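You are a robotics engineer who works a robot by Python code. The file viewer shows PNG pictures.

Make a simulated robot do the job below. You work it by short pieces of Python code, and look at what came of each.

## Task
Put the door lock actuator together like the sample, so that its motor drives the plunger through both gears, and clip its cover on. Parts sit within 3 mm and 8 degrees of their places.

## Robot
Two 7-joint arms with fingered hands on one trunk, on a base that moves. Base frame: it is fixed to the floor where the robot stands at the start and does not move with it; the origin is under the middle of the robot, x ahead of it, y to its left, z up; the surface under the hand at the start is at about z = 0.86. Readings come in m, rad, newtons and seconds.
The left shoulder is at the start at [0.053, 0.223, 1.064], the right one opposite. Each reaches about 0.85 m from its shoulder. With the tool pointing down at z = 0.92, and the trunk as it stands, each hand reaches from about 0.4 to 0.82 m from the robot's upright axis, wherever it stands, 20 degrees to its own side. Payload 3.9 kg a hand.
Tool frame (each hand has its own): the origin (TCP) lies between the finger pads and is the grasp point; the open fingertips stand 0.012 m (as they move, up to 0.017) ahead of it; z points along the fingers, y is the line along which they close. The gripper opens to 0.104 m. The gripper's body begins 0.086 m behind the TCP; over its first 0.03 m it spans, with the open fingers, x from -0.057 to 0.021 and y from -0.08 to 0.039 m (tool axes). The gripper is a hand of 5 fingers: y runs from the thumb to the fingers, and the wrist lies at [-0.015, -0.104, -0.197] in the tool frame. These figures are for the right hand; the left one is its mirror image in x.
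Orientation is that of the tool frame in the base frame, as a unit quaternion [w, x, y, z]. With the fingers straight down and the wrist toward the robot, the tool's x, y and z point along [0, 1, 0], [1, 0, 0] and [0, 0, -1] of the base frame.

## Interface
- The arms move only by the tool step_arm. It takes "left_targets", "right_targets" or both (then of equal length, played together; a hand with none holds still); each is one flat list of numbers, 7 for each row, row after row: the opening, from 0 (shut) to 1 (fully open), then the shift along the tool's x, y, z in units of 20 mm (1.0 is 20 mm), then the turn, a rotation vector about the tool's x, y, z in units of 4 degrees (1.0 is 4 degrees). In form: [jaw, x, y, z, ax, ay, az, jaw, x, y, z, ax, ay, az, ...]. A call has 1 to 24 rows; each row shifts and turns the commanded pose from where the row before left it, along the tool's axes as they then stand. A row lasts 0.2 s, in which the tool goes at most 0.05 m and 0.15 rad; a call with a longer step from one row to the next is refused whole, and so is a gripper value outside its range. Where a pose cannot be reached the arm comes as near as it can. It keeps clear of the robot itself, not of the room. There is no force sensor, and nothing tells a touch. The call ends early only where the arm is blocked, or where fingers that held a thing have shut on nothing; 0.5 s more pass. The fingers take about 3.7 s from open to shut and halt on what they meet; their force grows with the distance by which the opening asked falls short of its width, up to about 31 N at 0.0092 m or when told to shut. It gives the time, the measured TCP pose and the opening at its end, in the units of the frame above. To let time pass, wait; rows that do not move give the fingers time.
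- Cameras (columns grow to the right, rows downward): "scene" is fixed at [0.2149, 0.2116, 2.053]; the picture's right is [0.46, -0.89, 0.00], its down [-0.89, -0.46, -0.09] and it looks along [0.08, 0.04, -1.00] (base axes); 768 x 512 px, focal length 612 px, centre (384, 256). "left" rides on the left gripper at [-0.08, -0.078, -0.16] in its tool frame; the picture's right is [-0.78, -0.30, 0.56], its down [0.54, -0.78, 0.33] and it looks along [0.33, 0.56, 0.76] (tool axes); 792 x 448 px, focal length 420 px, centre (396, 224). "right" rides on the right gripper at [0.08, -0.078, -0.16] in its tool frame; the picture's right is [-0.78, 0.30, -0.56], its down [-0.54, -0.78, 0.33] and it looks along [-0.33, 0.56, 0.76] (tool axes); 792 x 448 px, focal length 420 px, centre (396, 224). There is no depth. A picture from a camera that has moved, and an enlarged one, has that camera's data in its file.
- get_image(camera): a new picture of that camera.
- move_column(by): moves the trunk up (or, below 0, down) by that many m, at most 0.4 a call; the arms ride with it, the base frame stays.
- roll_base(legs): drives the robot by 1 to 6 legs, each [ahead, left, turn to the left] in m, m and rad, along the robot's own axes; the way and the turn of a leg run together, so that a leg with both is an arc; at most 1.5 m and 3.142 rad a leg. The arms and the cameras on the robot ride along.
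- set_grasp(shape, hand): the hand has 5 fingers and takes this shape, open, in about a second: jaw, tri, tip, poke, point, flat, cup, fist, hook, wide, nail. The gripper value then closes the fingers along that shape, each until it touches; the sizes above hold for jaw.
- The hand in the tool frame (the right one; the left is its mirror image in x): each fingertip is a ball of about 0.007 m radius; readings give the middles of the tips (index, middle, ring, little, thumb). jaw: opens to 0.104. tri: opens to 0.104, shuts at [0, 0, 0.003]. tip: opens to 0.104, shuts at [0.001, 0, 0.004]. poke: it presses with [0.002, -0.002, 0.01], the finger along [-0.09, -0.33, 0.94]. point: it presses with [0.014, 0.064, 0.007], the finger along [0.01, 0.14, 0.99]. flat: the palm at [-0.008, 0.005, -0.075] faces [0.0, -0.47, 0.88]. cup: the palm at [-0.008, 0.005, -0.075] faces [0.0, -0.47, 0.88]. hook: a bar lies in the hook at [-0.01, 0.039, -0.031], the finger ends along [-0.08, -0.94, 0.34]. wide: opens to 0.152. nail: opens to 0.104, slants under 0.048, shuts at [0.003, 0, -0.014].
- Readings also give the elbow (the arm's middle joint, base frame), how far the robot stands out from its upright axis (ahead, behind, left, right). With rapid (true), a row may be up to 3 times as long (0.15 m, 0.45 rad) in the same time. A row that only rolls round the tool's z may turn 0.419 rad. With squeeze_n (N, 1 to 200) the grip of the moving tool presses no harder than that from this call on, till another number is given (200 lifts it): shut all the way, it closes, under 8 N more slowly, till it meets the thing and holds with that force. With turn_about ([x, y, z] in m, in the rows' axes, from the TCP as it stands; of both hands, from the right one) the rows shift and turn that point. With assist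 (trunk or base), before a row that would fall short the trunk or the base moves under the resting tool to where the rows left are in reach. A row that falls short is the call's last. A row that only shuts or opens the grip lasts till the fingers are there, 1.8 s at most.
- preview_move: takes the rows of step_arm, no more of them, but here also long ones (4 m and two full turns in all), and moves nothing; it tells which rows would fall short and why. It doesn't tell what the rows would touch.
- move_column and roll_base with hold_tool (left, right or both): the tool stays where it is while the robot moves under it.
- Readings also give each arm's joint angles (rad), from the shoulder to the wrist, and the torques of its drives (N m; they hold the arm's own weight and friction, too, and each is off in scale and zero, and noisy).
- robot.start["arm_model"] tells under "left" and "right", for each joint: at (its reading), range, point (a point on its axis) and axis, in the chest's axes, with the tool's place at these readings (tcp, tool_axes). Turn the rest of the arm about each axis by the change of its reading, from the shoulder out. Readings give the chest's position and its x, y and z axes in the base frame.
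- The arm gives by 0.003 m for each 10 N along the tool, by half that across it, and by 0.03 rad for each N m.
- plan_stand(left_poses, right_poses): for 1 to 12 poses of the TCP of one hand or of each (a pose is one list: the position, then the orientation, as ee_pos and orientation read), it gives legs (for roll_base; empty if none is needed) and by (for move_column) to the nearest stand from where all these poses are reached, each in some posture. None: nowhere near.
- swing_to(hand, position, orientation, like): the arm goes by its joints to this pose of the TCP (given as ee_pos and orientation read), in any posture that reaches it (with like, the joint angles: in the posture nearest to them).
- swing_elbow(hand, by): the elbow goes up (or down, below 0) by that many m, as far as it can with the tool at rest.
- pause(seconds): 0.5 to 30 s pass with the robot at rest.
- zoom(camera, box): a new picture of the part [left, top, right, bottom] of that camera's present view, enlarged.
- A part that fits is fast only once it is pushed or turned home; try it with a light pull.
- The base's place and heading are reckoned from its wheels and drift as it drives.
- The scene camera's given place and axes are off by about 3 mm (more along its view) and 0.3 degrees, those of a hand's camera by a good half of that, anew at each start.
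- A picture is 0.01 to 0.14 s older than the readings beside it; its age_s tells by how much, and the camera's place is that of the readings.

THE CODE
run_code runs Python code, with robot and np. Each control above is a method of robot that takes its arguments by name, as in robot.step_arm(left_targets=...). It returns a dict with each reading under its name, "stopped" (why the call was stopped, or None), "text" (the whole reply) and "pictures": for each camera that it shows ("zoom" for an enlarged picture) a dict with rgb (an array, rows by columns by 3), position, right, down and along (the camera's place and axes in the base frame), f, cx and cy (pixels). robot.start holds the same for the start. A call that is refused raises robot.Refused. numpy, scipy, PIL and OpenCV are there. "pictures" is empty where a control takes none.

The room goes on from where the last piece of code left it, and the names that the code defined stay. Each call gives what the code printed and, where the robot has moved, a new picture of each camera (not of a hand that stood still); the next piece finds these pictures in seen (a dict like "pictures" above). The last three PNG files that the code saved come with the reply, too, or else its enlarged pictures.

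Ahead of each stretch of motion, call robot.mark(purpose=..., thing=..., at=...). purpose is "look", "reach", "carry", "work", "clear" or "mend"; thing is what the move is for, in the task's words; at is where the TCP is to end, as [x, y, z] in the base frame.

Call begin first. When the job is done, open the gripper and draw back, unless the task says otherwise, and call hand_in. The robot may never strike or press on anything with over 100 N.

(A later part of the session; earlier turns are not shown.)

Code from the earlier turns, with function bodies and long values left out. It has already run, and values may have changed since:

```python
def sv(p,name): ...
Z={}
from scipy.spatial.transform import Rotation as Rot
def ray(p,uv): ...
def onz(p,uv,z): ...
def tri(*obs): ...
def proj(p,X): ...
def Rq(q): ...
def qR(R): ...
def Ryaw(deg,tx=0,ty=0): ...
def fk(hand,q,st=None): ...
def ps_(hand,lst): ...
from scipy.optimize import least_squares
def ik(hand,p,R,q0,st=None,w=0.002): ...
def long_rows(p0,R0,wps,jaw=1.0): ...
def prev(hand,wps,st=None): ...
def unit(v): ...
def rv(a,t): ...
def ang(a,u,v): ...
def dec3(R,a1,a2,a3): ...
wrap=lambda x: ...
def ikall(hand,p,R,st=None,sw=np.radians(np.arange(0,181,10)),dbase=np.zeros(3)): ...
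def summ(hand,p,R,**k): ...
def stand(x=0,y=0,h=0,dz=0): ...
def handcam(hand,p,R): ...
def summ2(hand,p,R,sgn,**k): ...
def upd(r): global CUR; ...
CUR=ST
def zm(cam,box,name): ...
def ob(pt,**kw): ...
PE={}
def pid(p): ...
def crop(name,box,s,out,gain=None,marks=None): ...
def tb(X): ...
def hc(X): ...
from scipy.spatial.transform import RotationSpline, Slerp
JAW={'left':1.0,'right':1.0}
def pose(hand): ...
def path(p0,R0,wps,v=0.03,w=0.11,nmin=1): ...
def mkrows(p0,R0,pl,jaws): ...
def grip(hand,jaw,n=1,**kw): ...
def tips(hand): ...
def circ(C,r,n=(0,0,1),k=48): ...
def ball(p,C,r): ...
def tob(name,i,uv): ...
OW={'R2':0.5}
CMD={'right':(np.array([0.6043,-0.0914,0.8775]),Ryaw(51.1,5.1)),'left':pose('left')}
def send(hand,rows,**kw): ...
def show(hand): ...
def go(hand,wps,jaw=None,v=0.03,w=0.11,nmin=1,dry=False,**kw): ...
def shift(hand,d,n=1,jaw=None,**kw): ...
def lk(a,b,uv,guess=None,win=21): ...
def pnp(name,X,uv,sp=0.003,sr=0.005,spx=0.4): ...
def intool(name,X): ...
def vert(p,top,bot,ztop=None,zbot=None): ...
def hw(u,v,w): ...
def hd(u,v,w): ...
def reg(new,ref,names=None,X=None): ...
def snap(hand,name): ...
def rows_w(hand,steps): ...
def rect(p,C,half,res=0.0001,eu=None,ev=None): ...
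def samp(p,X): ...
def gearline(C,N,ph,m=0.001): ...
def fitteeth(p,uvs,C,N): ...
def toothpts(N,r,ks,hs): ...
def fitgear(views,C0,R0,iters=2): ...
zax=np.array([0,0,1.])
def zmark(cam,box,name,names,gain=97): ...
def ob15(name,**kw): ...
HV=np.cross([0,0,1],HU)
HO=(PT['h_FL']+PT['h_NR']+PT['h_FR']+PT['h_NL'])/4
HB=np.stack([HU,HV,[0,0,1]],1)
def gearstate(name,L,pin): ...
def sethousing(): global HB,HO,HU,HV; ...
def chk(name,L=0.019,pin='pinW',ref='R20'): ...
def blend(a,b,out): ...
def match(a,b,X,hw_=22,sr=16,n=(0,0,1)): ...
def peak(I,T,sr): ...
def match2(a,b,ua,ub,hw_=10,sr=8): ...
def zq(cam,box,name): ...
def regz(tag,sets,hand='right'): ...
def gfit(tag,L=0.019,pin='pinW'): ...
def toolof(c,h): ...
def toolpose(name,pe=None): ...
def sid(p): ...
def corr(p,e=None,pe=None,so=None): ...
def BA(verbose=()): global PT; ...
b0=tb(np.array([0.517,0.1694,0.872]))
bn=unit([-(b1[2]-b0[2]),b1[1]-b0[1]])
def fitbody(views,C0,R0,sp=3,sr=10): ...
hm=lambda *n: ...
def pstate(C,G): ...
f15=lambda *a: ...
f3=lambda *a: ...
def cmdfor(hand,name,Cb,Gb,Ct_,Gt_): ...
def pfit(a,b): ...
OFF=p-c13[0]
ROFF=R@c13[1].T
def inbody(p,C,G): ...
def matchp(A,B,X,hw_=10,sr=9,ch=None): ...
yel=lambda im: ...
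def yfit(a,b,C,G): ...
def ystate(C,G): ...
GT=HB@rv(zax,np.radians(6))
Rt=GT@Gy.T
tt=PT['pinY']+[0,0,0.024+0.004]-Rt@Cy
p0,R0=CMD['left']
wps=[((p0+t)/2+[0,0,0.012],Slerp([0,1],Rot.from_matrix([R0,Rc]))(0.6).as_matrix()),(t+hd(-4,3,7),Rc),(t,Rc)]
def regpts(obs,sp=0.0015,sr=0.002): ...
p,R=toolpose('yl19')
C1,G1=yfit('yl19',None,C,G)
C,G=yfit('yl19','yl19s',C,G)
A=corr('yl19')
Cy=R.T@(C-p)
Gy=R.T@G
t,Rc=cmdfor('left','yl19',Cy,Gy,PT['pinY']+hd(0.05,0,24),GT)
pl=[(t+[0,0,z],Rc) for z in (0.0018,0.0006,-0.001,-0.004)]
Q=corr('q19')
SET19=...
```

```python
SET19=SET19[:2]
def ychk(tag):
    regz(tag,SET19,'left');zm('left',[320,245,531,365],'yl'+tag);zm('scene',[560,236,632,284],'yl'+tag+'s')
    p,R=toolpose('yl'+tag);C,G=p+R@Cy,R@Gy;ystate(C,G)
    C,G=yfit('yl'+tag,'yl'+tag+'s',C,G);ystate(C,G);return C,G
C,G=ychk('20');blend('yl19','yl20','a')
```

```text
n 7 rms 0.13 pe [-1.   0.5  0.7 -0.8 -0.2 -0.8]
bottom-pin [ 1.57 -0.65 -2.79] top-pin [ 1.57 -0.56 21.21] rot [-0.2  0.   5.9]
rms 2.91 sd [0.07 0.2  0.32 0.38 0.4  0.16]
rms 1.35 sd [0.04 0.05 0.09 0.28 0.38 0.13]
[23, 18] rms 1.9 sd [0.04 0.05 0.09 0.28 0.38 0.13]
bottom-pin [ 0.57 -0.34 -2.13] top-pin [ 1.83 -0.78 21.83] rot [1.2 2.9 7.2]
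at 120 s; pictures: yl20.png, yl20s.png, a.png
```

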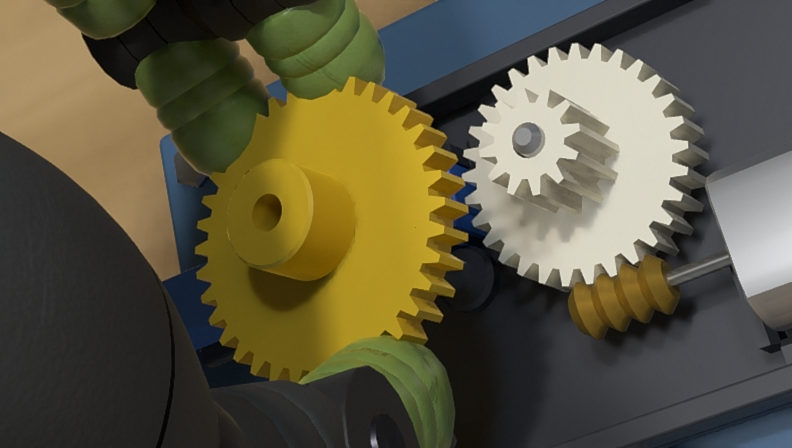

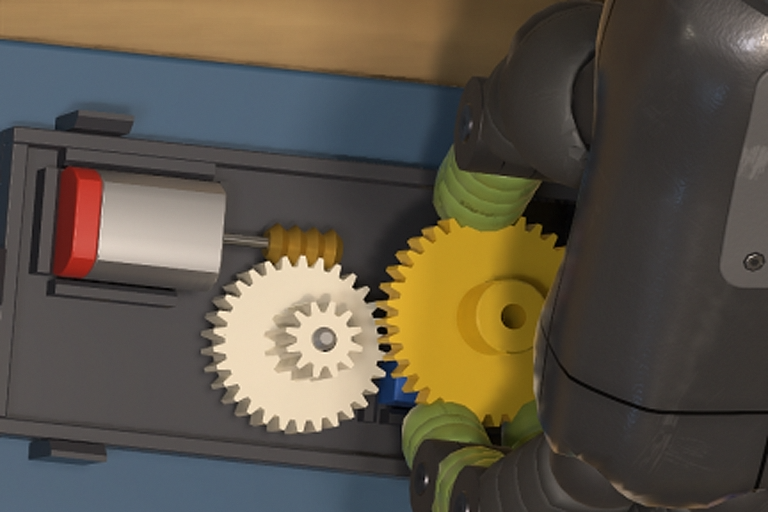

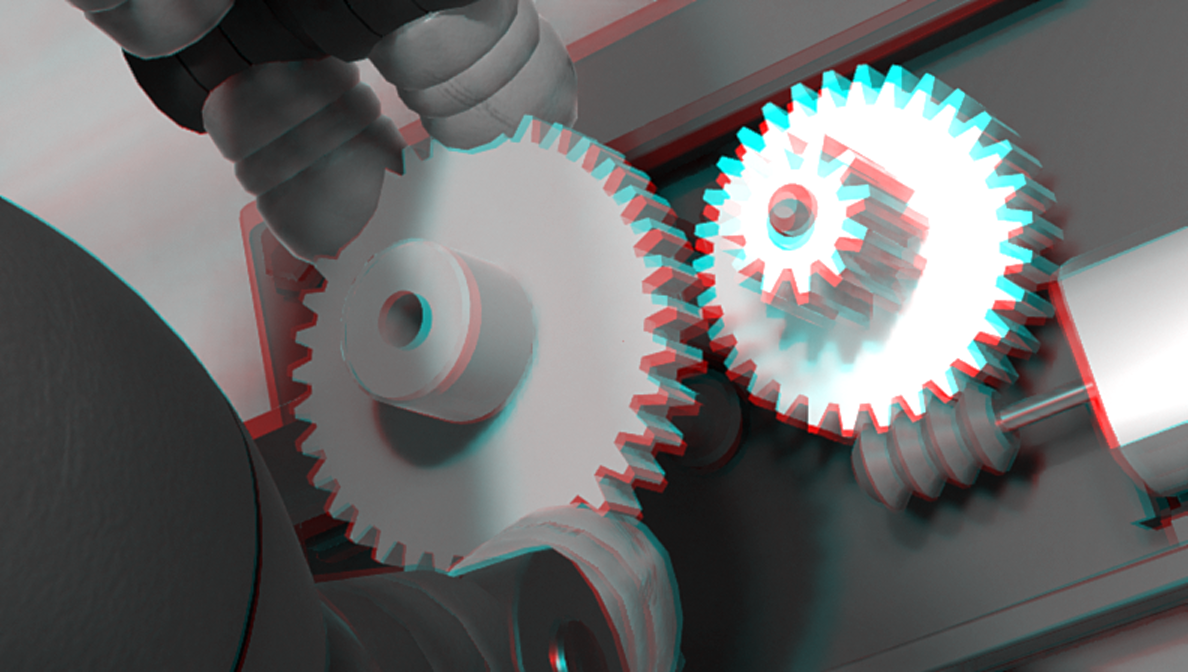

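```python
send('left',rows_w('left',[(0,hd(-0.6,0.3,0)),(0,hd(-0.2,0.1,-1.5)),(0,hd(0,0,-2.5))]));show('left')
C,G=ychk('21')
```

```text
t 121.1 left [ 0.4753 -0.1234  0.9056] cmd [ 0.4805 -0.1252  0.9035] err mm [-5.2  1.8  2.1] rot mrad [-1. -3. -0.] w 0.029 
 q [1.709, 0.321, -1.421, 1.222, 2.159, -1.602, -1.415] elbow [0.4453, 0.1862, 1.0618] 
 tq [17.09, -1.09, 5.91, 0.48, 0.95, 0.41, 0.04] 
 tips [[-0.0088, 0.0198, 0.0039], [0.0087, 0.0198, 0.003], [0.0251, -0.0039, -0.0663], [0.0371, -0.0048, -0.071], [-0.0005, -0.023, 0.0035]] chest [0.0161, -0.0054, 1.0699]
n 7 rms 0.16 pe [-0.   0.5  0.7  0.2 -0.1 -0.4]
bottom-pin [ 0.93 -0.03 -7.45] top-pin [ 0.92  0.07 16.55] rot [-0.2  0.   5.8]
rms 3.06 sd [0.07 0.19 0.3  0.38 0.41 0.15]
rms 1.67 sd [0.04 0.06 0.09 0.28 0.42 0.13]
[24, 14] rms 2.18 sd [0.04 0.06 0.1  0.29 0.4  0.13]
bottom-pin [ 0.4   0.13 -7.09] top-pin [ 0.62 -0.01 16.91] rot [0.4 0.5 7.3]
at 121 s; pictures: scene, left, yl21.png, yl21s.png
```

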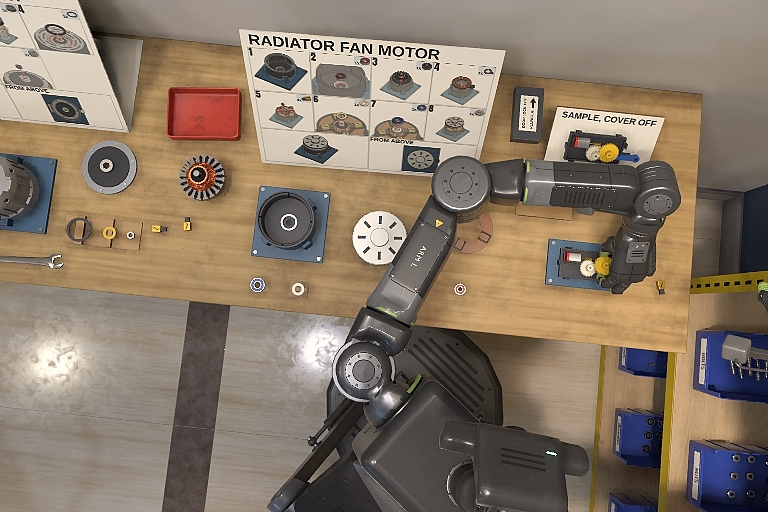

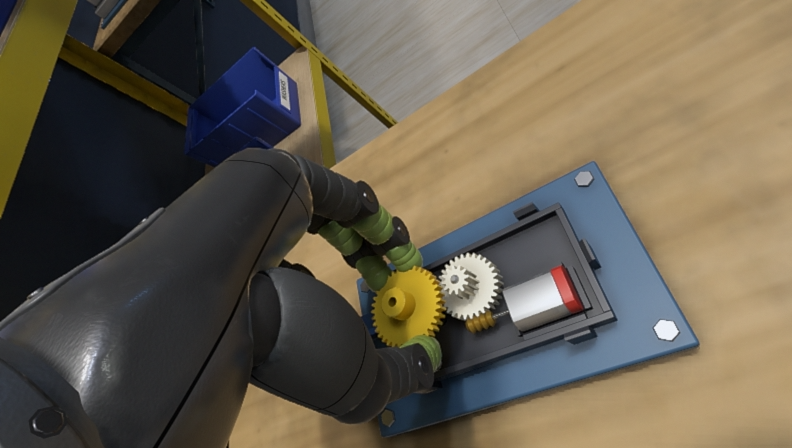

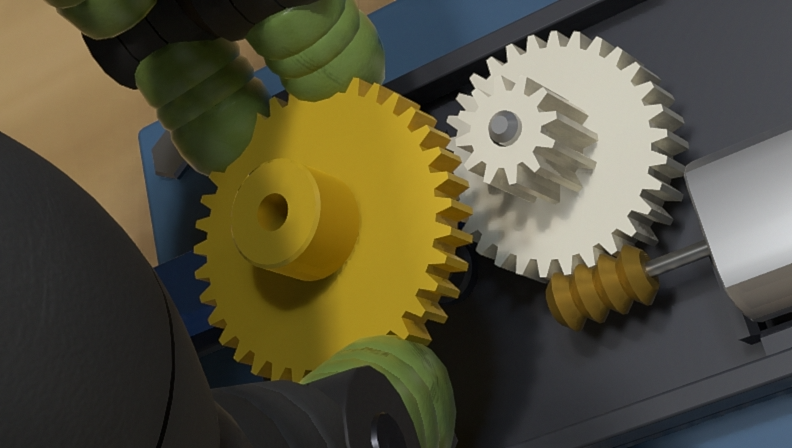

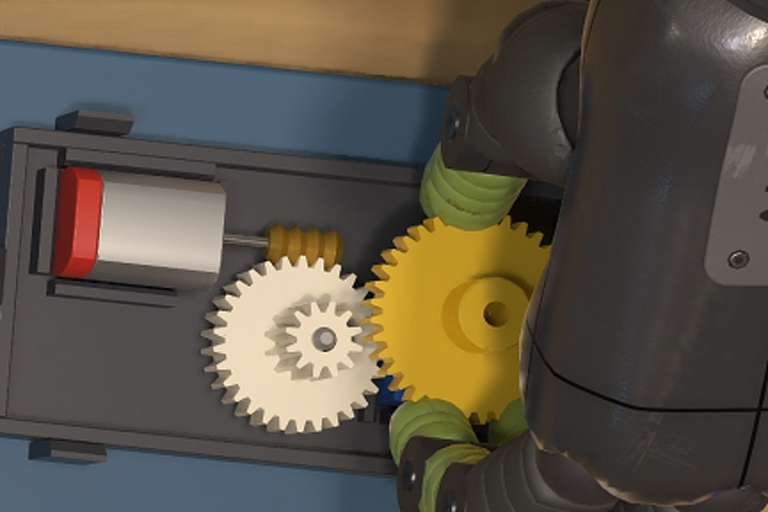

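```python
p0,R0=CMD['left'];Rc=rv(zax,np.radians(-1.3))@R0
pl=[(p0+hd(-0.4*min(1,z/6),0,-z),Rc) for z in (2,4.5,7.5,10.5,13,15)]
send('left',mkrows(p0,R0,pl,[0]*6));show('left')
C,G=ychk('22')
```

```text
t 122.6 left [ 0.4766 -0.1232  0.8906] cmd [ 0.4804 -0.1248  0.8885] err mm [-3.8  1.6  2.1] rot mrad [ 0. -4.  7.] w 0.0266 
 q [1.688, 0.318, -1.445, 1.211, 2.155, -1.588, -1.454] elbow [0.4431, 0.1867, 1.0592] 
 tq [16.86, -0.9, 5.7, 0.07, 0.9, 0.3, -0.13] 
 tips [[-0.0097, 0.0204, 0.004], [0.0089, 0.0206, 0.0042], [0.0251, -0.0039, -0.0663], [0.0371, -0.0048, -0.071], [-0.0005, -0.023, 0.0035]] chest [0.0145, -0.0054, 1.0711]
n 7 rms 0.34 pe [ 0.3  0.5  1.6 -0.7  0.5  2.2]
bottom-pin [  0.96   0.02 -22.43] top-pin [0.94 0.14 1.57] rot [-0.3 -0.   4.8]
rms 3.45 sd [0.06 0.19 0.29 0.32 0.32 0.15]
rms 1.4 sd [0.03 0.05 0.08 0.27 0.32 0.13]
[25, 19] rms 1.73 sd [0.03 0.05 0.09 0.27 0.3  0.13]
bottom-pin [  0.42   0.27 -22.27] top-pin [0.4  0.01 1.73] rot [ 0.6 -0.1  4.6]
at 123 s; pictures: scene, left, yl22.png, yl22s.png
```

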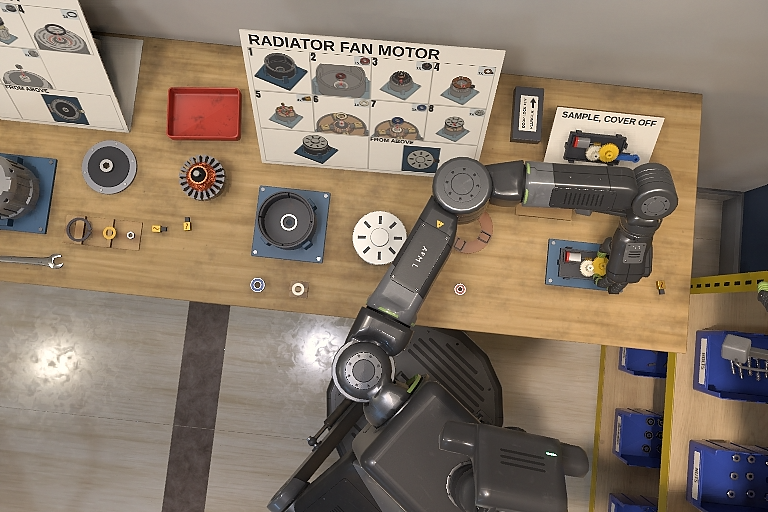

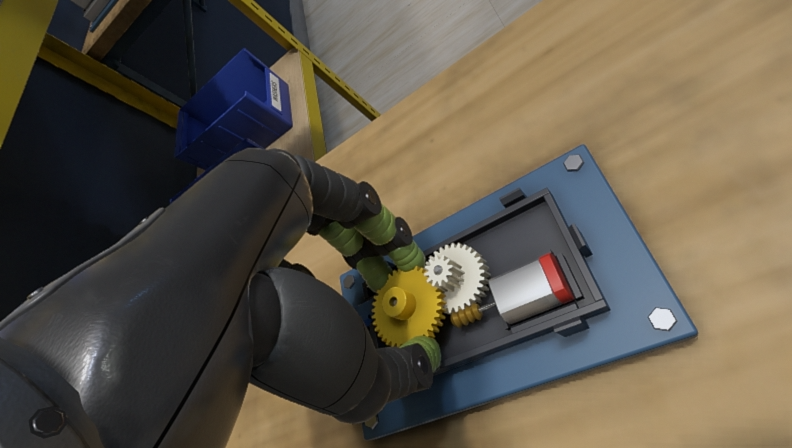

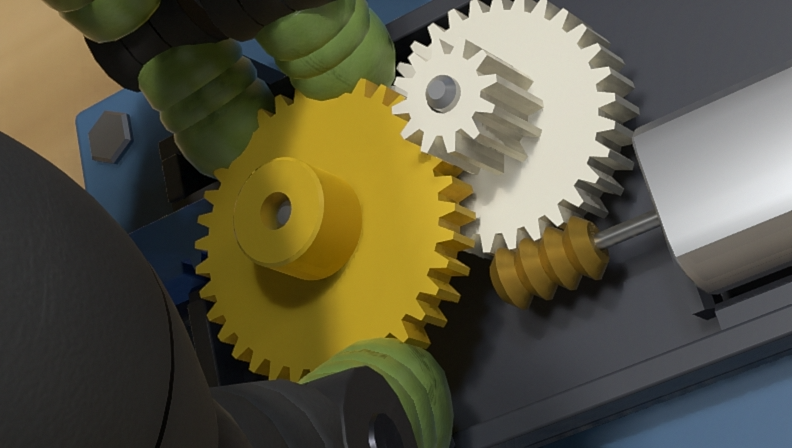

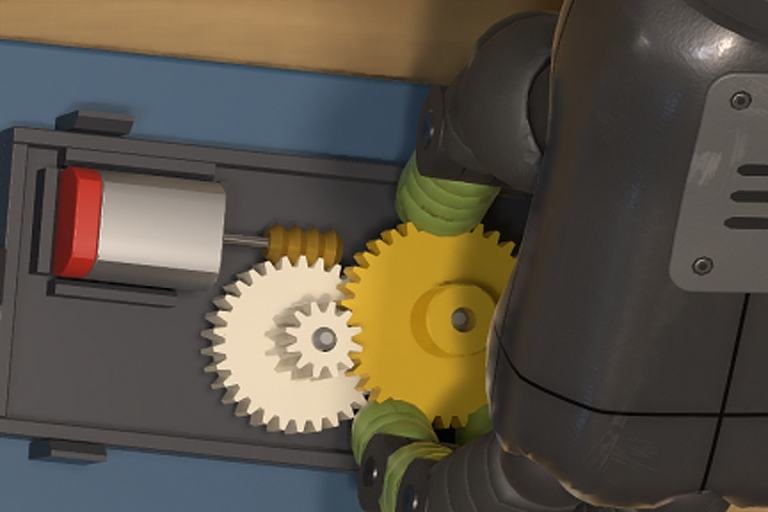

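```python
p0,R0=CMD['left']
robot.mark(purpose='clear',thing='yellow gear',at=(p0+OFF+[0,0,0.06]).tolist())
send('left',[[0.345,0,0,0,0,0,0]])
go('left',[(p0+[0,0,0.025],R0),(p0+hd(-4,4,60),rv(zax,0.1)@R0)],jaw=0.5,v=0.02)
r=upd(robot.set_grasp(shape='wide',hand='left'));JAW['left']=1.0;show('left')
zm('left',[345,215,627,375],'asm');zm('right',[180,330,390,448],'wall');zm('scene',[660,150,768,222],'walls');
```

```text
t 125.4 left [ 0.4782 -0.1193  0.9491] cmd [ 0.4827 -0.1197  0.9485] err mm [-4.5  0.4  0.6] rot mrad [ 1. -3. -3.] w 0.0514 
 q [1.784, 0.346, -1.407, 1.23, 2.208, -1.611, -1.318] elbow [0.4436, 0.1973, 1.0897] 
 tq [17.42, -0.77, 6.22, -0.54, 1.04, 0.14, -0.08] 
 tips [[-0.0091, 0.0326, 0.004], [0.0091, 0.0324, 0.0044], [0.0246, -0.0077, -0.0563], [0.0374, -0.0078, -0.0629], [0.0, -0.0332, 0.0028]] chest [0.0142, -0.0038, 1.0703]
t 126.3 left [ 0.4782 -0.1193  0.9493] cmd [ 0.4827 -0.1197  0.9485] err mm [-4.5  0.4  0.8] rot mrad [ 1. -3. -3.] w 0.1502 
 q [1.784, 0.346, -1.407, 1.23, 2.208, -1.611, -1.318] elbow [0.4436, 0.1973, 1.0897] 
 tq [17.07, -1.35, 5.83, -0.47, 1.09, 0.35, -0.05] 
 tips [[-0.0058, 0.0817, -0.014], [0.0103, 0.0804, -0.0113], [0.0302, 0.0764, -0.0136], [0.0455, 0.0681, -0.0293], [-0.0011, -0.0824, -0.013]] chest [0.0142, -0.0039, 1.0704]
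at 126 s; pictures: scene, left, asm.png, wall.png, walls.png
```

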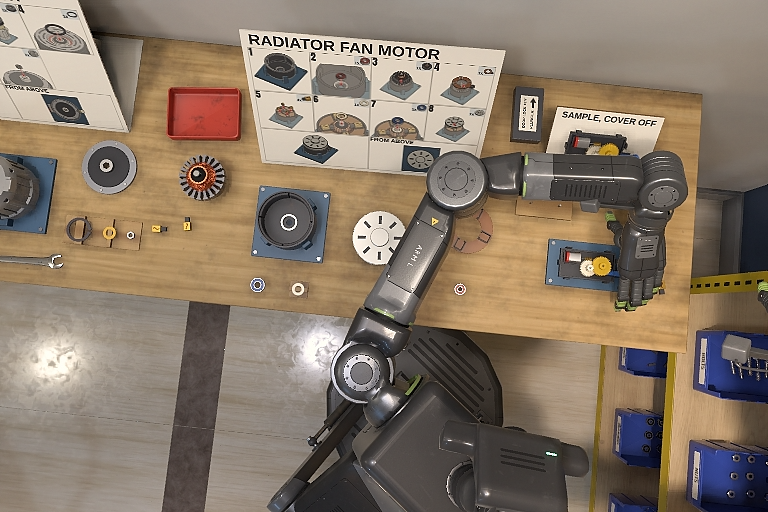

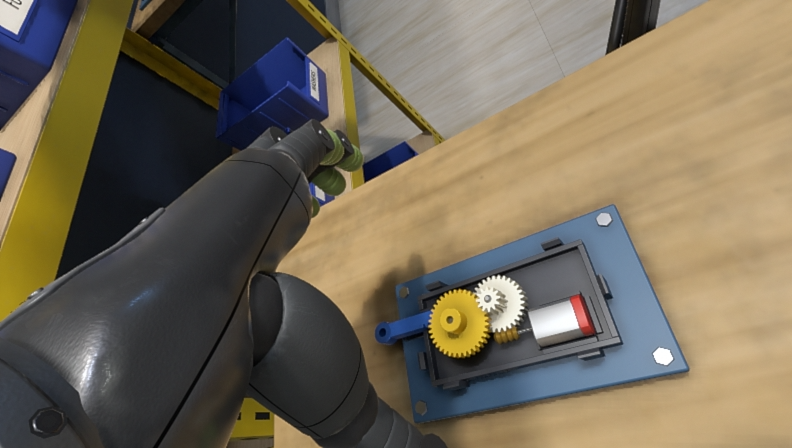

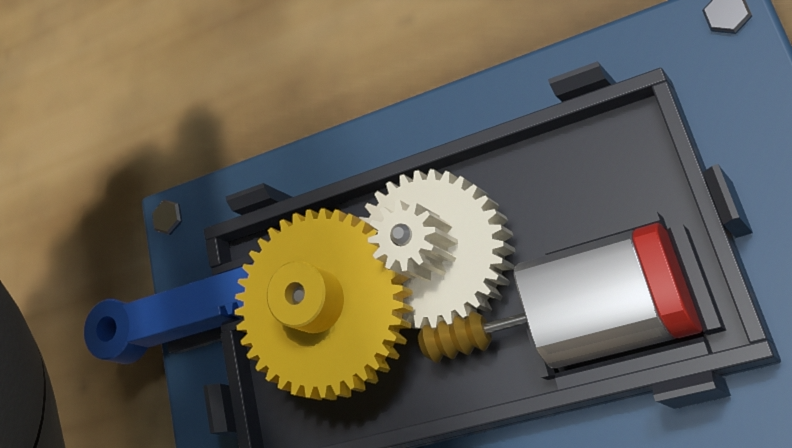

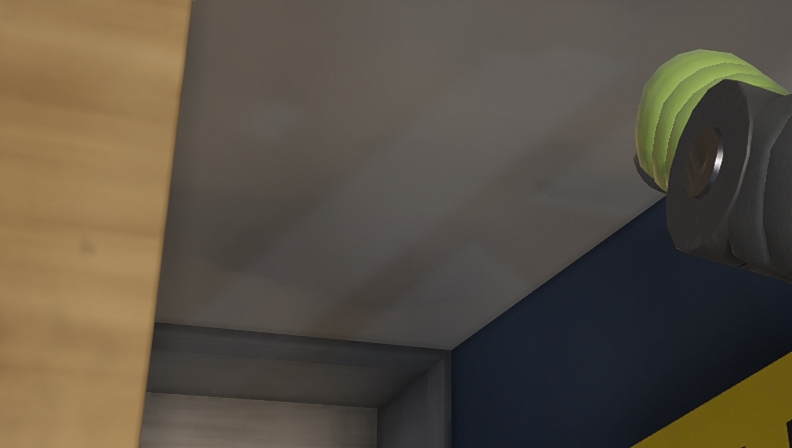

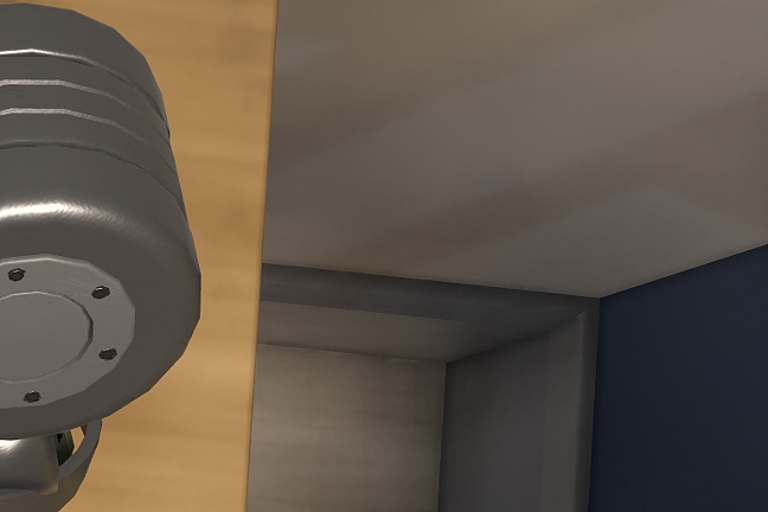

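```python
regpts([('asm','pinW',np.array((399,232.5))),('asm','boltNL',np.array((725,13))),('asm','h_NL',np.array((661,69))),('asm','h_FL',np.array((760,359))),('asm','h_NR',np.array((206,229))),('asm','boltNR',np.array((165,217)))])
A=corr('asm');print('eye',hc(onz(A,(107,326),HO[2]+.0035)),'yellow',hc(onz(A,(295,293),HO[2]+.0207)),'shaft',hc(onz(A,(527,321),HO[2]+.0012)),hc(onz(A,(487,328),HO[2]+.0012)))
X,e=tri((corr('wall'),(452,350)),(corr('walls'),(601,298)));print('wall corner',X,X@HV,e)
X,e=tri((corr('wall'),(378,408)),(corr('walls'),(445,362)));print('floor corner',X,X@HV,e)
print('bench back edge',onz(corr('S0scene'),(702,94),0.86)@HV,onz(corr('cov_s'),(768,41),0.86)@HV,onz(corr('cov_s'),(380,1),0.86)@HV)
cn={n:PT['cov_'+n] for n in ('BL','BR','TR','TL','BLlow','BRlow','lab_BL','lab_TR','arrow')}
for n,X in cn.items(): print(n,X,(X@HB).round(4))
CC=(cn['BL']+cn['BR']+cn['TR']+cn['TL'])/4;cd=unit((cn['TL']+cn['TR']-cn['BL']-cn['BR'])*[1,1,0]);print(CC,np.degrees(np.arctan2(cd[1],cd[0])),np.linalg.norm(cn['TR']-cn['BR']),np.linalg.norm(cn['BL']-cn['BR']))
print('sample TL',tri((corr('cov_r'),(315,166)),(corr('cov_s'),(433,200)),(corr('c16'),(787,16)))[0]@HB,'board',np.array([0.6614,0.2255,1.1251])@HB,np.array([0.517,0.1694,0.872])@HB)
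X=tri((corr('S0scene'),(506,50)),(corr('S0left'),(460,7)))[0];Y_=tri((corr('S0scene'),(474,181)),(corr('S0left'),(733,286)),(corr('R16'),(51,84)))[0];print(X@HB,Y_@HB)
```

```text
res [-0.6  0.5 -0.  -0.  -0.8  0.8 10.8 -3.6 -1.2 -0.3  1.8  0.4] [ 0.1  0.3  0.1 -1.3 -0.2 -2.4]
eye [ 81.5 -11.7   3.5] yellow [23.6 -0.8 20.7] shaft [-14.3  11.9   1.2] [-6.4 11.2  1.2]
wall corner [ 1.0848 -0.6668  0.089 ] 0.7766371165961826 [np.float64(1.44), np.float64(1.44)]
floor corner [ 1.0702 -0.6607 -0.0191] 0.7651421661311907 [np.float64(1.67), np.float64(1.67)]
bench back edge 0.7704181460519597 0.7708512910863847 0.7708811205896071
BL [0.6236 0.1363 0.8859] [0.0945 0.6313 0.8859]
BR [0.6451 0.0852 0.8849] [0.1498 0.6332 0.8849]
TR [0.7427 0.1245 0.8848] [0.1478 0.7384 0.8848]
TL [0.722  0.1761 0.884 ] [0.0923 0.7374 0.884 ]
BLlow [0.6234 0.1365 0.8618] [0.0942 0.6312 0.8618]
BRlow [0.6446 0.0849 0.8615] [0.15   0.6326 0.8615]
lab_BL [0.6444 0.1332 0.8858] [0.1047 0.6497 0.8858]
lab_TR [0.7224 0.1279 0.8856] [0.1375 0.7206 0.8856]
arrow [0.7156 0.1354 0.8856] [0.128  0.717  0.8856]
[0.6833 0.1305 0.8849] 21.991371362563644 0.10523436827631863 0.055420664735467785
sample TL [0.1615 0.6821 0.9453] board [0.0245 0.6984 1.1251] [0.0256 0.5434 0.872 ]
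[0.0278 0.7002 1.1235] [0.0295 0.5452 0.8658]
at 126 s; pictures: none, as the robot has not moved
```

```python
Rcv=Ryaw(22.0)
gp=CC-Rcv@[0.004,0.0005,0];gp[2]=0.8853-0.0085+0.003
Rc=ROFF.T@Rcv;tc=gp-OFF;p0,R0=CMD['left']
wps=[((0.52,-0.03,0.985),Ryaw(-75)),((0.60,0.075,0.995),Ryaw(0)),(tc*[1,1,0]+[-0.012,-0.005,0.975],Ryaw(21)),(tc+[-0.001,0,0.035],Rc)]
pl=go('left',wps+[(tc,Rc)],dry=True,w=0.125)
for p_,R_ in wps: summ('left',p_,R_,st=CUR)
```

```text
29 rows; every row is in reach
left fingertips at the last pose, as now bent (base frame): [[0.764, 0.152, 0.894], [0.755, 0.167, 0.891], [0.745, 0.184, 0.893], [0.733, 0.196, 0.91], [0.609, 0.096, 0.893]]
    sw [30, 40, 50, 60, 70, 80, 90, 100, 110, 120, 130] best 80 [ 1.8   0.82 -1.31  1.78  1.71 -1.23 -0.03] 0.73 [0.41 0.35 1.09]
   q2>90 sw [90, 100, 110, 120, 130] best 110 [-0.79  2.37  1.08  1.78  2.12 -0.83 -0.19] 0.2 [0.37 0.34 1.21]
    sw [50, 60, 70, 80, 90, 100, 110, 120, 130] best 100 [ 2.24  0.87 -1.85  1.83  1.31 -1.39  1.26] 0.61 [0.37 0.37 1.17]
   q2>90 sw [90, 100, 110, 120, 130] best 100 [-0.9   2.27  1.29  1.83  1.31 -1.39  1.26] 0.25 [0.37 0.37 1.17]
    sw [0, 40, 50, 60, 70, 80, 90, 100, 110, 120, 130] best 100 [ 2.12  0.79 -1.84  1.52  1.22 -1.47  1.39] 0.53 [0.4  0.34 1.16]
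   q2>90 sw [100, 110, 120, 130] best 110 [-0.87  2.4   1.07  1.52  1.33 -1.35  1.42] 0.17 [0.39 0.33 1.19]
    sw [0, 10, 20, 30, 40, 50, 60, 70, 80, 90, 100, 110, 120, 130] best 100 [ 1.99  0.8  -1.83  1.52  1.12 -1.4   1.44] 0.6 [0.4  0.34 1.12]
   q2>90 sw [100, 110, 120, 130] best 110 [-1.01  2.38  1.07  1.52  1.23 -1.29  1.49] 0.15 [0.4  0.33 1.16]
at 126 s; pictures: scene
```

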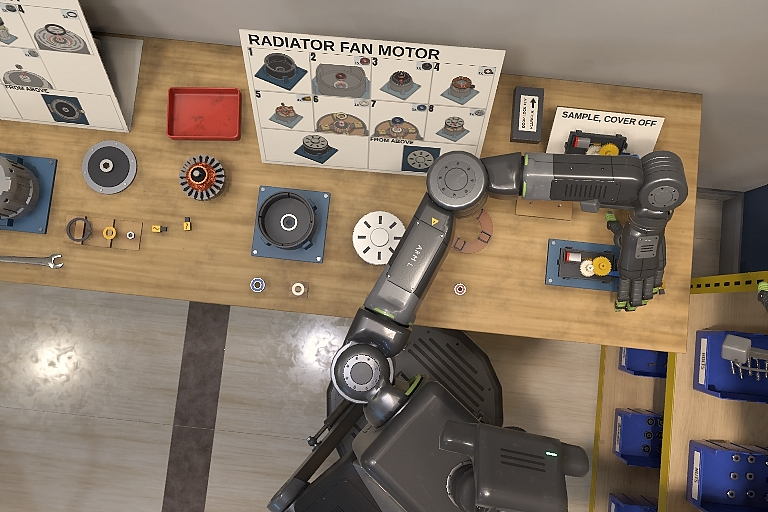

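```python
wps[-1]=(tc+hd(0,-5,42),Rc)
robot.mark(purpose='reach',thing='cover',at=gp.tolist())
go('left',wps,jaw=0.79,w=0.125)
snap('left','L23');zmark('left',[300,195,582,355],'cl23',PT,99.8);zm('scene',[485,66,605,146],'cl23s')
P=fk('left',CUR['left_joint angles'],CUR)[2];print([((X@HB).round(3),round(bn@[tb(X)[1]-b0[1],X[2]-b0[2]],3)) for X in (P[3],P[4],(P[4]+P[5])/2,P[5])])
```

```text
t 133.7 left [0.6794 0.1238 0.92  ] cmd [0.6851 0.1239 0.9204] err mm [-5.7 -0.1 -0.4] rot mrad [-3. -6.  1.] w 0.1197 
 q [2.046, 0.812, -1.878, 1.578, 1.147, -1.412, 1.484] elbow [0.401, 0.3471, 1.1363] 
 tq [15.23, -2.8, 6.11, -1.92, -0.78, 0.11, -0.07] 
 tips [[-0.0056, 0.0664, -0.0021], [0.0108, 0.0663, -0.0014], [0.0275, 0.0685, -0.0056], [0.0418, 0.0624, -0.022], [0.0003, -0.0668, -0.0033]] chest [0.014, -0.0035, 1.0688]
cl23 {'cov_TL': [288.0, 247.0], 'cov_TR': [589.0, 45.0], 'cov_arrow': [518.0, 240.0], 'cov_lab_TL': [370.0, 309.0], 'cov_lab_TR': [567.0, 184.0]}
[(array([-0.183,  0.495,  1.135]), np.float64(0.175)), (array([-0.091,  0.532,  1.133]), np.float64(0.144)), (array([0.01 , 0.552, 1.126]), np.float64(0.125)), (array([0.111, 0.571, 1.119]), np.float64(0.107))]
at 134 s; pictures: scene, left, cl23.png, cl23s.png
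```

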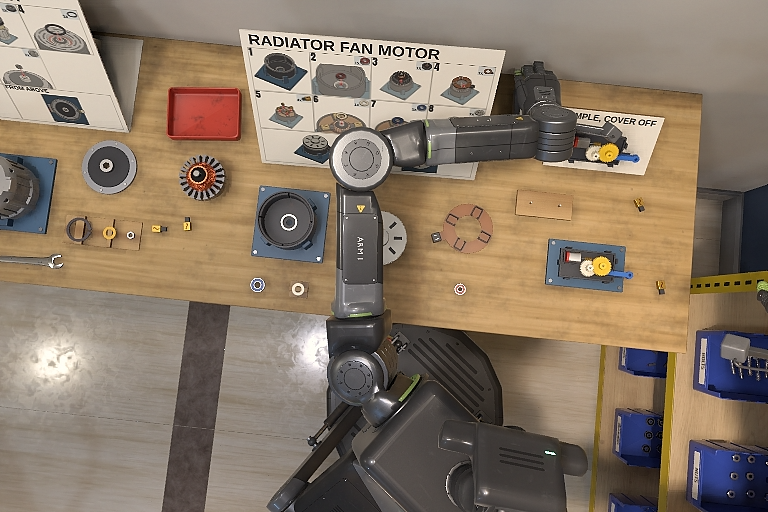

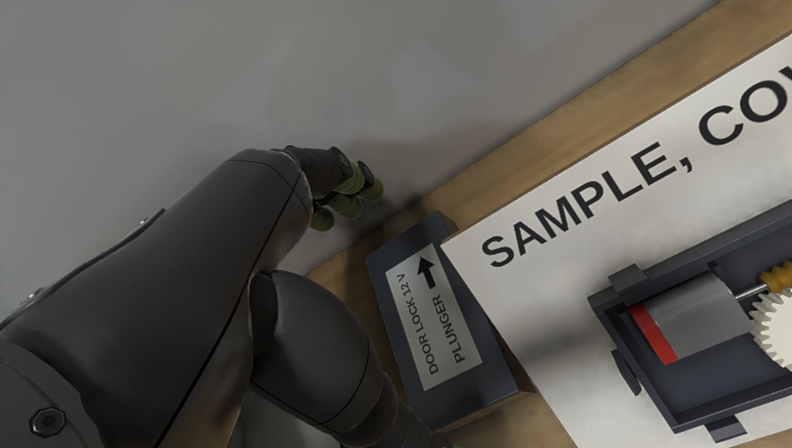

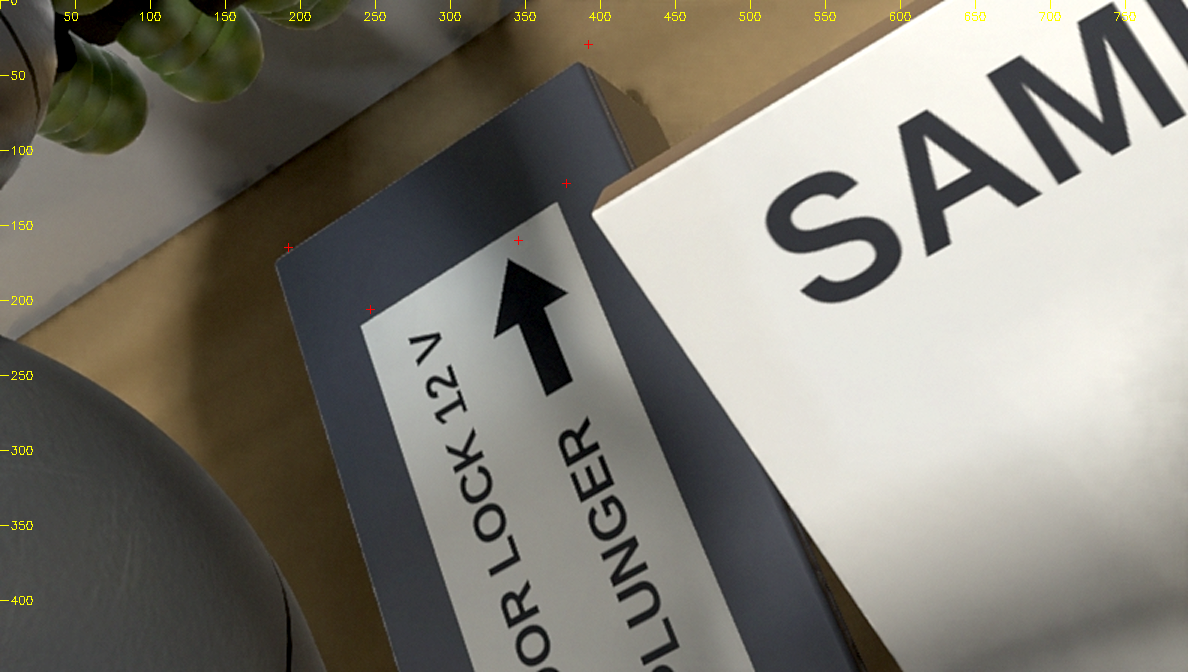

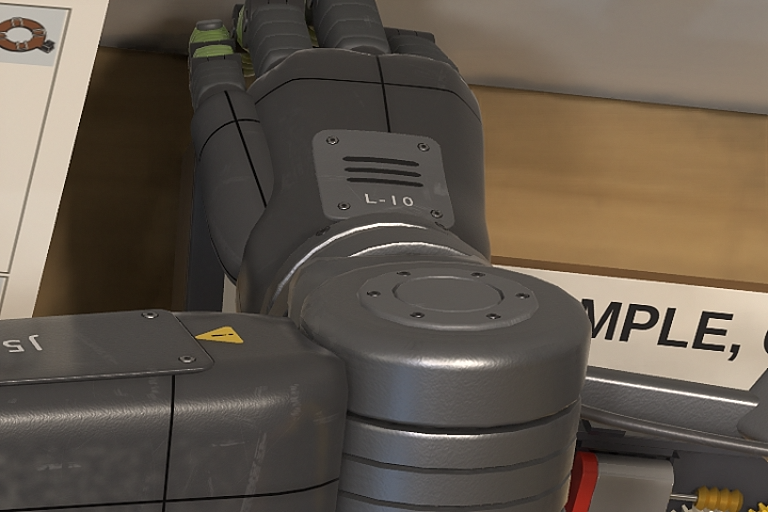

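```python
regpts([('cl23','cov_TL',f15(276,263)),('cl23','cov_TR',f15(579,62)),('cl23','cov_arrow',f15(510,259)),('cl23','cov_lab_TL',f15(360,325)),('cl23','cov_lab_TR',f15(557,202)),('L23','cov_lab_BL',np.array((423.5,391))),('L23','cov_lab_BR',np.array((482.5,362.5)))])
p,R=toolpose('cl23');d=gp-p;print(d,Rot.from_matrix(Rcv@R.T).as_rotvec())
p0,R0=CMD['left'];t=p0+d-[0,0,0.0005];Rc=Rcv@R.T@R0
go('left',[(t+[0,0,0.018],Rc),(t,Rc)],v=0.012)
snap('left','L24');zm('left',[300,175,582,335],'cl24')
```

```text
res [ 1.6  0.3  0.1 -0.3 -1.3 -0.6 -0.   1.  -0.2 -0.4  1.3  0.1 -0.6  0. ] [ 1.2 -2.3  0.8  0.4  0.8 -1.2]
[ 0.0041  0.0033 -0.0418] [ 0.0057  0.0038 -0.0031]
t 135.3 left [0.6828 0.1267 0.8771] cmd [0.6893 0.1272 0.8782] err mm [-6.5 -0.5 -1.1] rot mrad [-3. -4.  2.] w 0.1197 
 q [1.965, 0.815, -1.89, 1.569, 1.087, -1.356, 1.513] elbow [0.4058, 0.3463, 1.1167] 
 tq [14.66, -3.64, 6.25, -1.89, -0.83, 0.17, -0.06] 
 tips [[-0.0056, 0.0664, -0.0021], [0.0108, 0.0663, -0.0014], [0.0275, 0.0685, -0.0056], [0.0418, 0.0624, -0.022], [0.0003, -0.0668, -0.0033]] chest [0.0143, -0.0035, 1.0687]
at 135 s; pictures: scene, left, cl24.png
```

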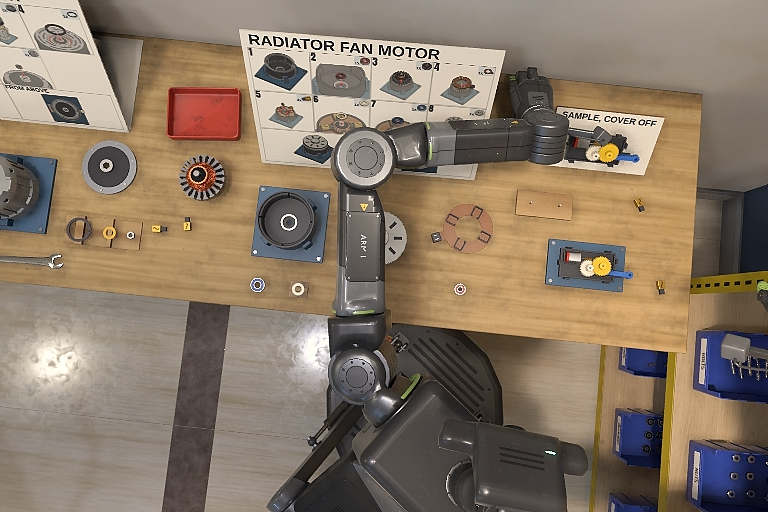

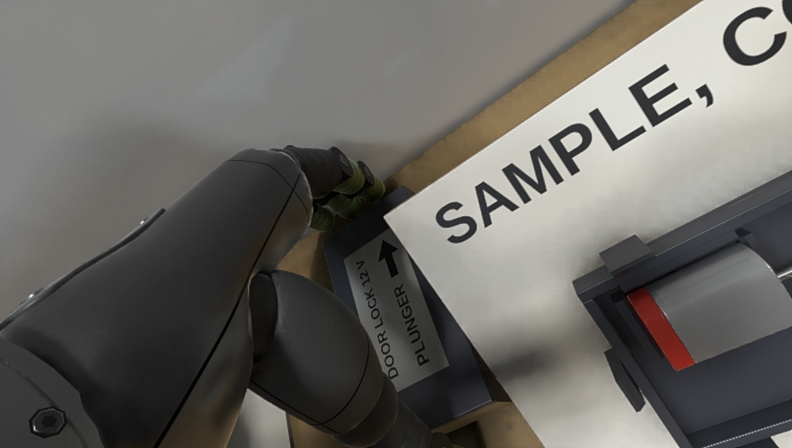

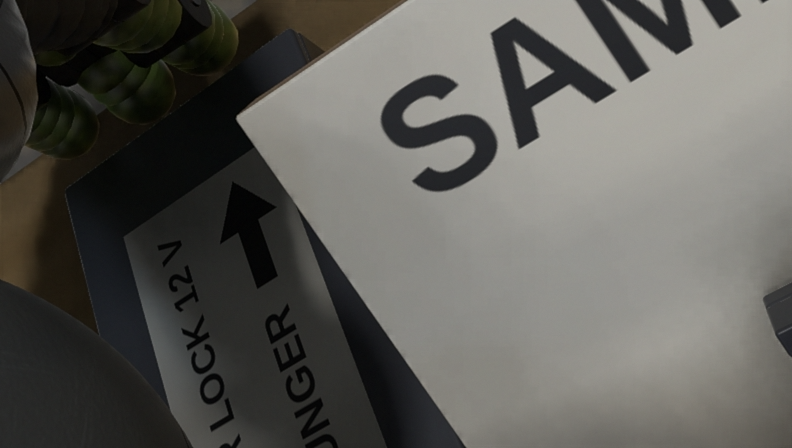

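```python
regpts([('cl24','cov_TL',np.array((65,190))),('cl24','cov_TR',np.array((293,28))),('cl24','cov_arrow',np.array((233,182))),('cl24','cov_lab_TL',np.array((124,237))),('L24','cov_lab_BR',np.array((448.5,365)))])
p,R=toolpose('cl24');print(p,gp)
CG=np.stack([cd,np.cross(zax,cd),zax],1);CC[2]=0.8854
CM={n:(PT['cov_'+n]-CC)@CG for n in ('TL','TR','BR','BL','BRlow','BLlow','arrow','lab_TL','lab_TR','lab_BL','lab_BR')};print({k:(v*1000).round(1) for k,v in CM.items()})
send('left',[[0,0,0,0,0,0,0]],squeeze_n=10);show('left')
snap('left','L25');zm('left',[300,175,582,335],'cl25');crop('cl25',(0,0,500,448),1.8,'cl25',60)
```

```text
res [ 3.   0.6 -1.9  0.1  0.2 -0.9 -0.9 -0.2  0.8  0.2] [ 1.4 -2.  -0.4  0.2  0.2 -1.5]
[0.6848 0.1272 0.8792] [0.6844 0.1266 0.8798]
{'TL': array([52.9, 27.8, -1.4]), 'TR': array([ 52.8, -27.8,  -0.6]), 'BR': array([-52.4, -27.7,  -0.5]), 'BL': array([-53.2,  27.7,   0.5]), 'BRlow': array([-53. , -27.8, -23.9]), 'BLlow': array([-53.3,  28. , -23.6]), 'arrow': array([31.7, -7.5,  0.2]), 'lab_TL': array([34.9, 17.1,  0.5]), 'lab_TR': array([ 35.2, -17.1,   0.2]), 'lab_BL': array([-35.1,  17.1,   0.4]), 'lab_BR': array([-35.1, -17. ,   0.5])}
t 137.0 left [0.6845 0.1272 0.8799] cmd [0.6893 0.1272 0.8782] err mm [-4.8 -0.   1.7] rot mrad [-6. -2.  2.] w 0.0988 
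 q [1.965, 0.815, -1.888, 1.566, 1.091, -1.356, 1.51] elbow [0.4058, 0.3463, 1.1167] 
 tq [14.04, -3.28, 5.31, -1.66, -0.84, 0.04, -0.03] 
 tips [[-0.0064, 0.0589, 0.0018], [0.0105, 0.058, 0.0037], [0.028, 0.0573, 0.0], [0.0431, 0.0538, -0.0173], [-0.0001, -0.06, 0.0008]] chest [0.0141, -0.0036, 1.0687]
at 137 s; pictures: scene, left, cl25.png
```

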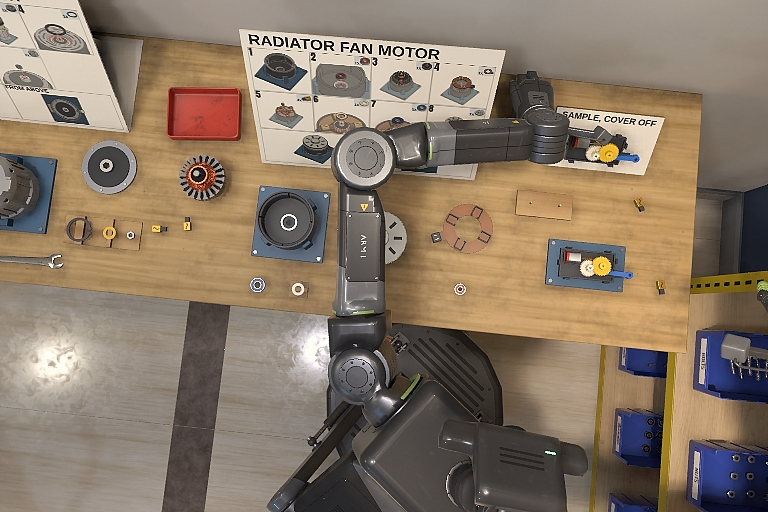

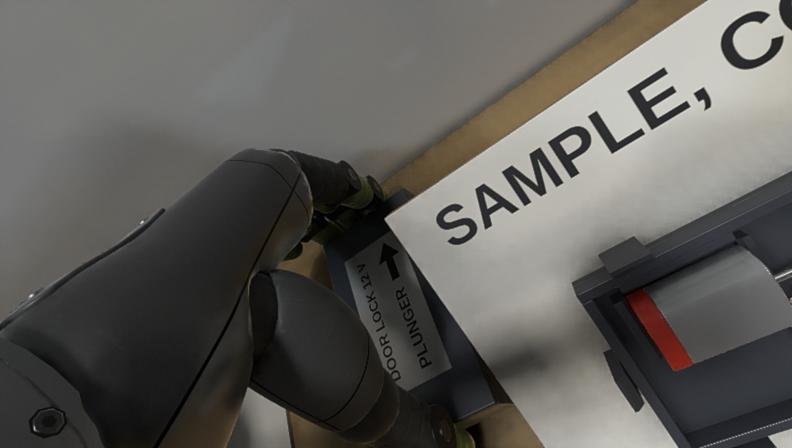

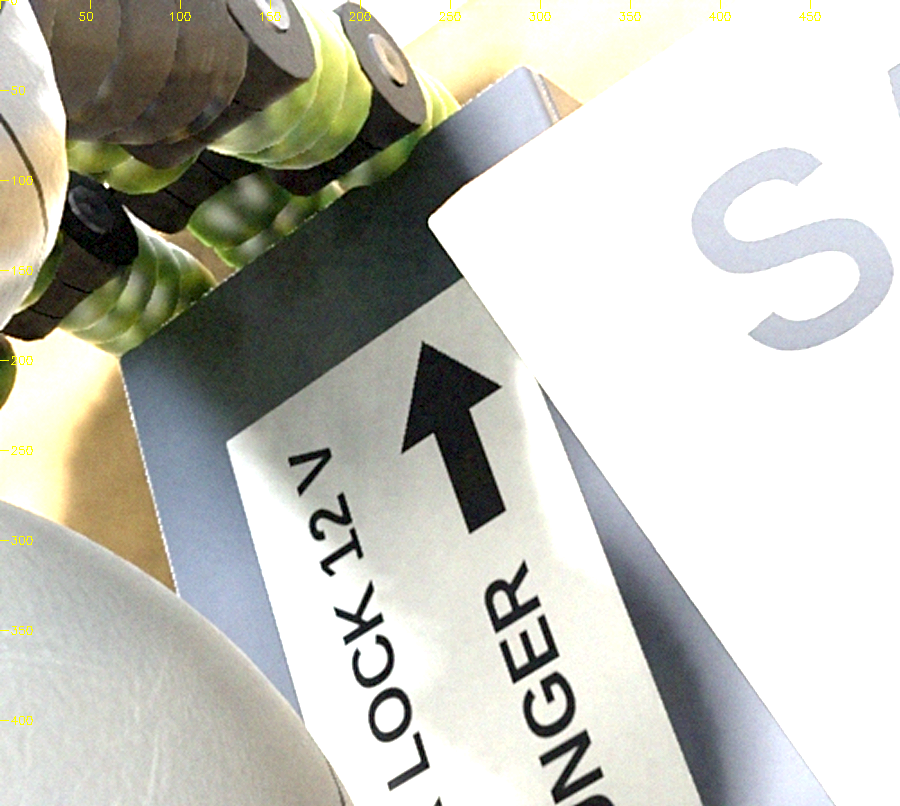

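```python
snap('left','L26'); sv(Z['L26'],'L26.png')
p=robot.get_image(camera='scene')['pictures']['scene']; sv(p,'S26.png')
zm('scene',[250,20,520,200],'sz26')
print(CUR['text'] if 'text' in CUR else CUR.keys())
```

```text
t: 137.0
left_ee_pos: [0.6845, 0.1272, 0.8799]
left_orientation: [-0.001, 0.559, 0.829, -0.002]
left_width: 0.0988
left_shape: wide
left_fingertips: [[-0.0064, 0.0589, 0.0018], [0.0105, 0.058, 0.0037], [0.028, 0.0573, 0.0], [0.0431, 0.0538, -0.0173], [-0.0001, -0.06, 0.0008]]
left_joint angles: [1.965, 0.815, -1.888, 1.566, 1.091, -1.356, 1.51]
left_joint torques: [14.04, -3.28, 5.31, -1.66, -0.84, 0.04, -0.03]
left_elbow: [0.4058, 0.3463, 1.1167]
right_ee_pos: [0.5083, -0.2464, 1.2088]
right_orientation: [0.128, 0.668, 0.719, 0.142]
right_width: 0.0419
right_shape: tri
right_fingertips: [[0.0093, 0.0283, 0.0042], [-0.0096, 0.0281, 0.0048], [-0.0249, -0.0073, -0.055], [-0.0358, -0.0073, -0.0624], [0.0002, -0.0277, 0.0034]]
right_joint angles: [2.628, 0.63, -1.878, 1.648, 1.656, -0.949, 0.764]
right_joint torques: [12.75, -3.23, 6.11, -5.51, -0.67, 0.76, -0.14]
right_elbow: [0.0994, -0.4499, 1.2771]
left joints allow a turn about the tool's z of: [2.443, -1.571]
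trunk travel left (down, up): [-0.188, 0.204]
robot x, y, heading: [0.0013, 0.0006, -0.298]
stands out: [0.678, 0.419, 0.524, 0.475]
chest position: [0.0141, -0.0036, 1.0687]
chest axes: [[0.9459, -0.2871, -0.1509], [0.2903, 0.9569, -0.0005], [0.1446, -0.0434, 0.9885]]
at 137 s; pictures: L26.png, S26.png, sz26.png
```

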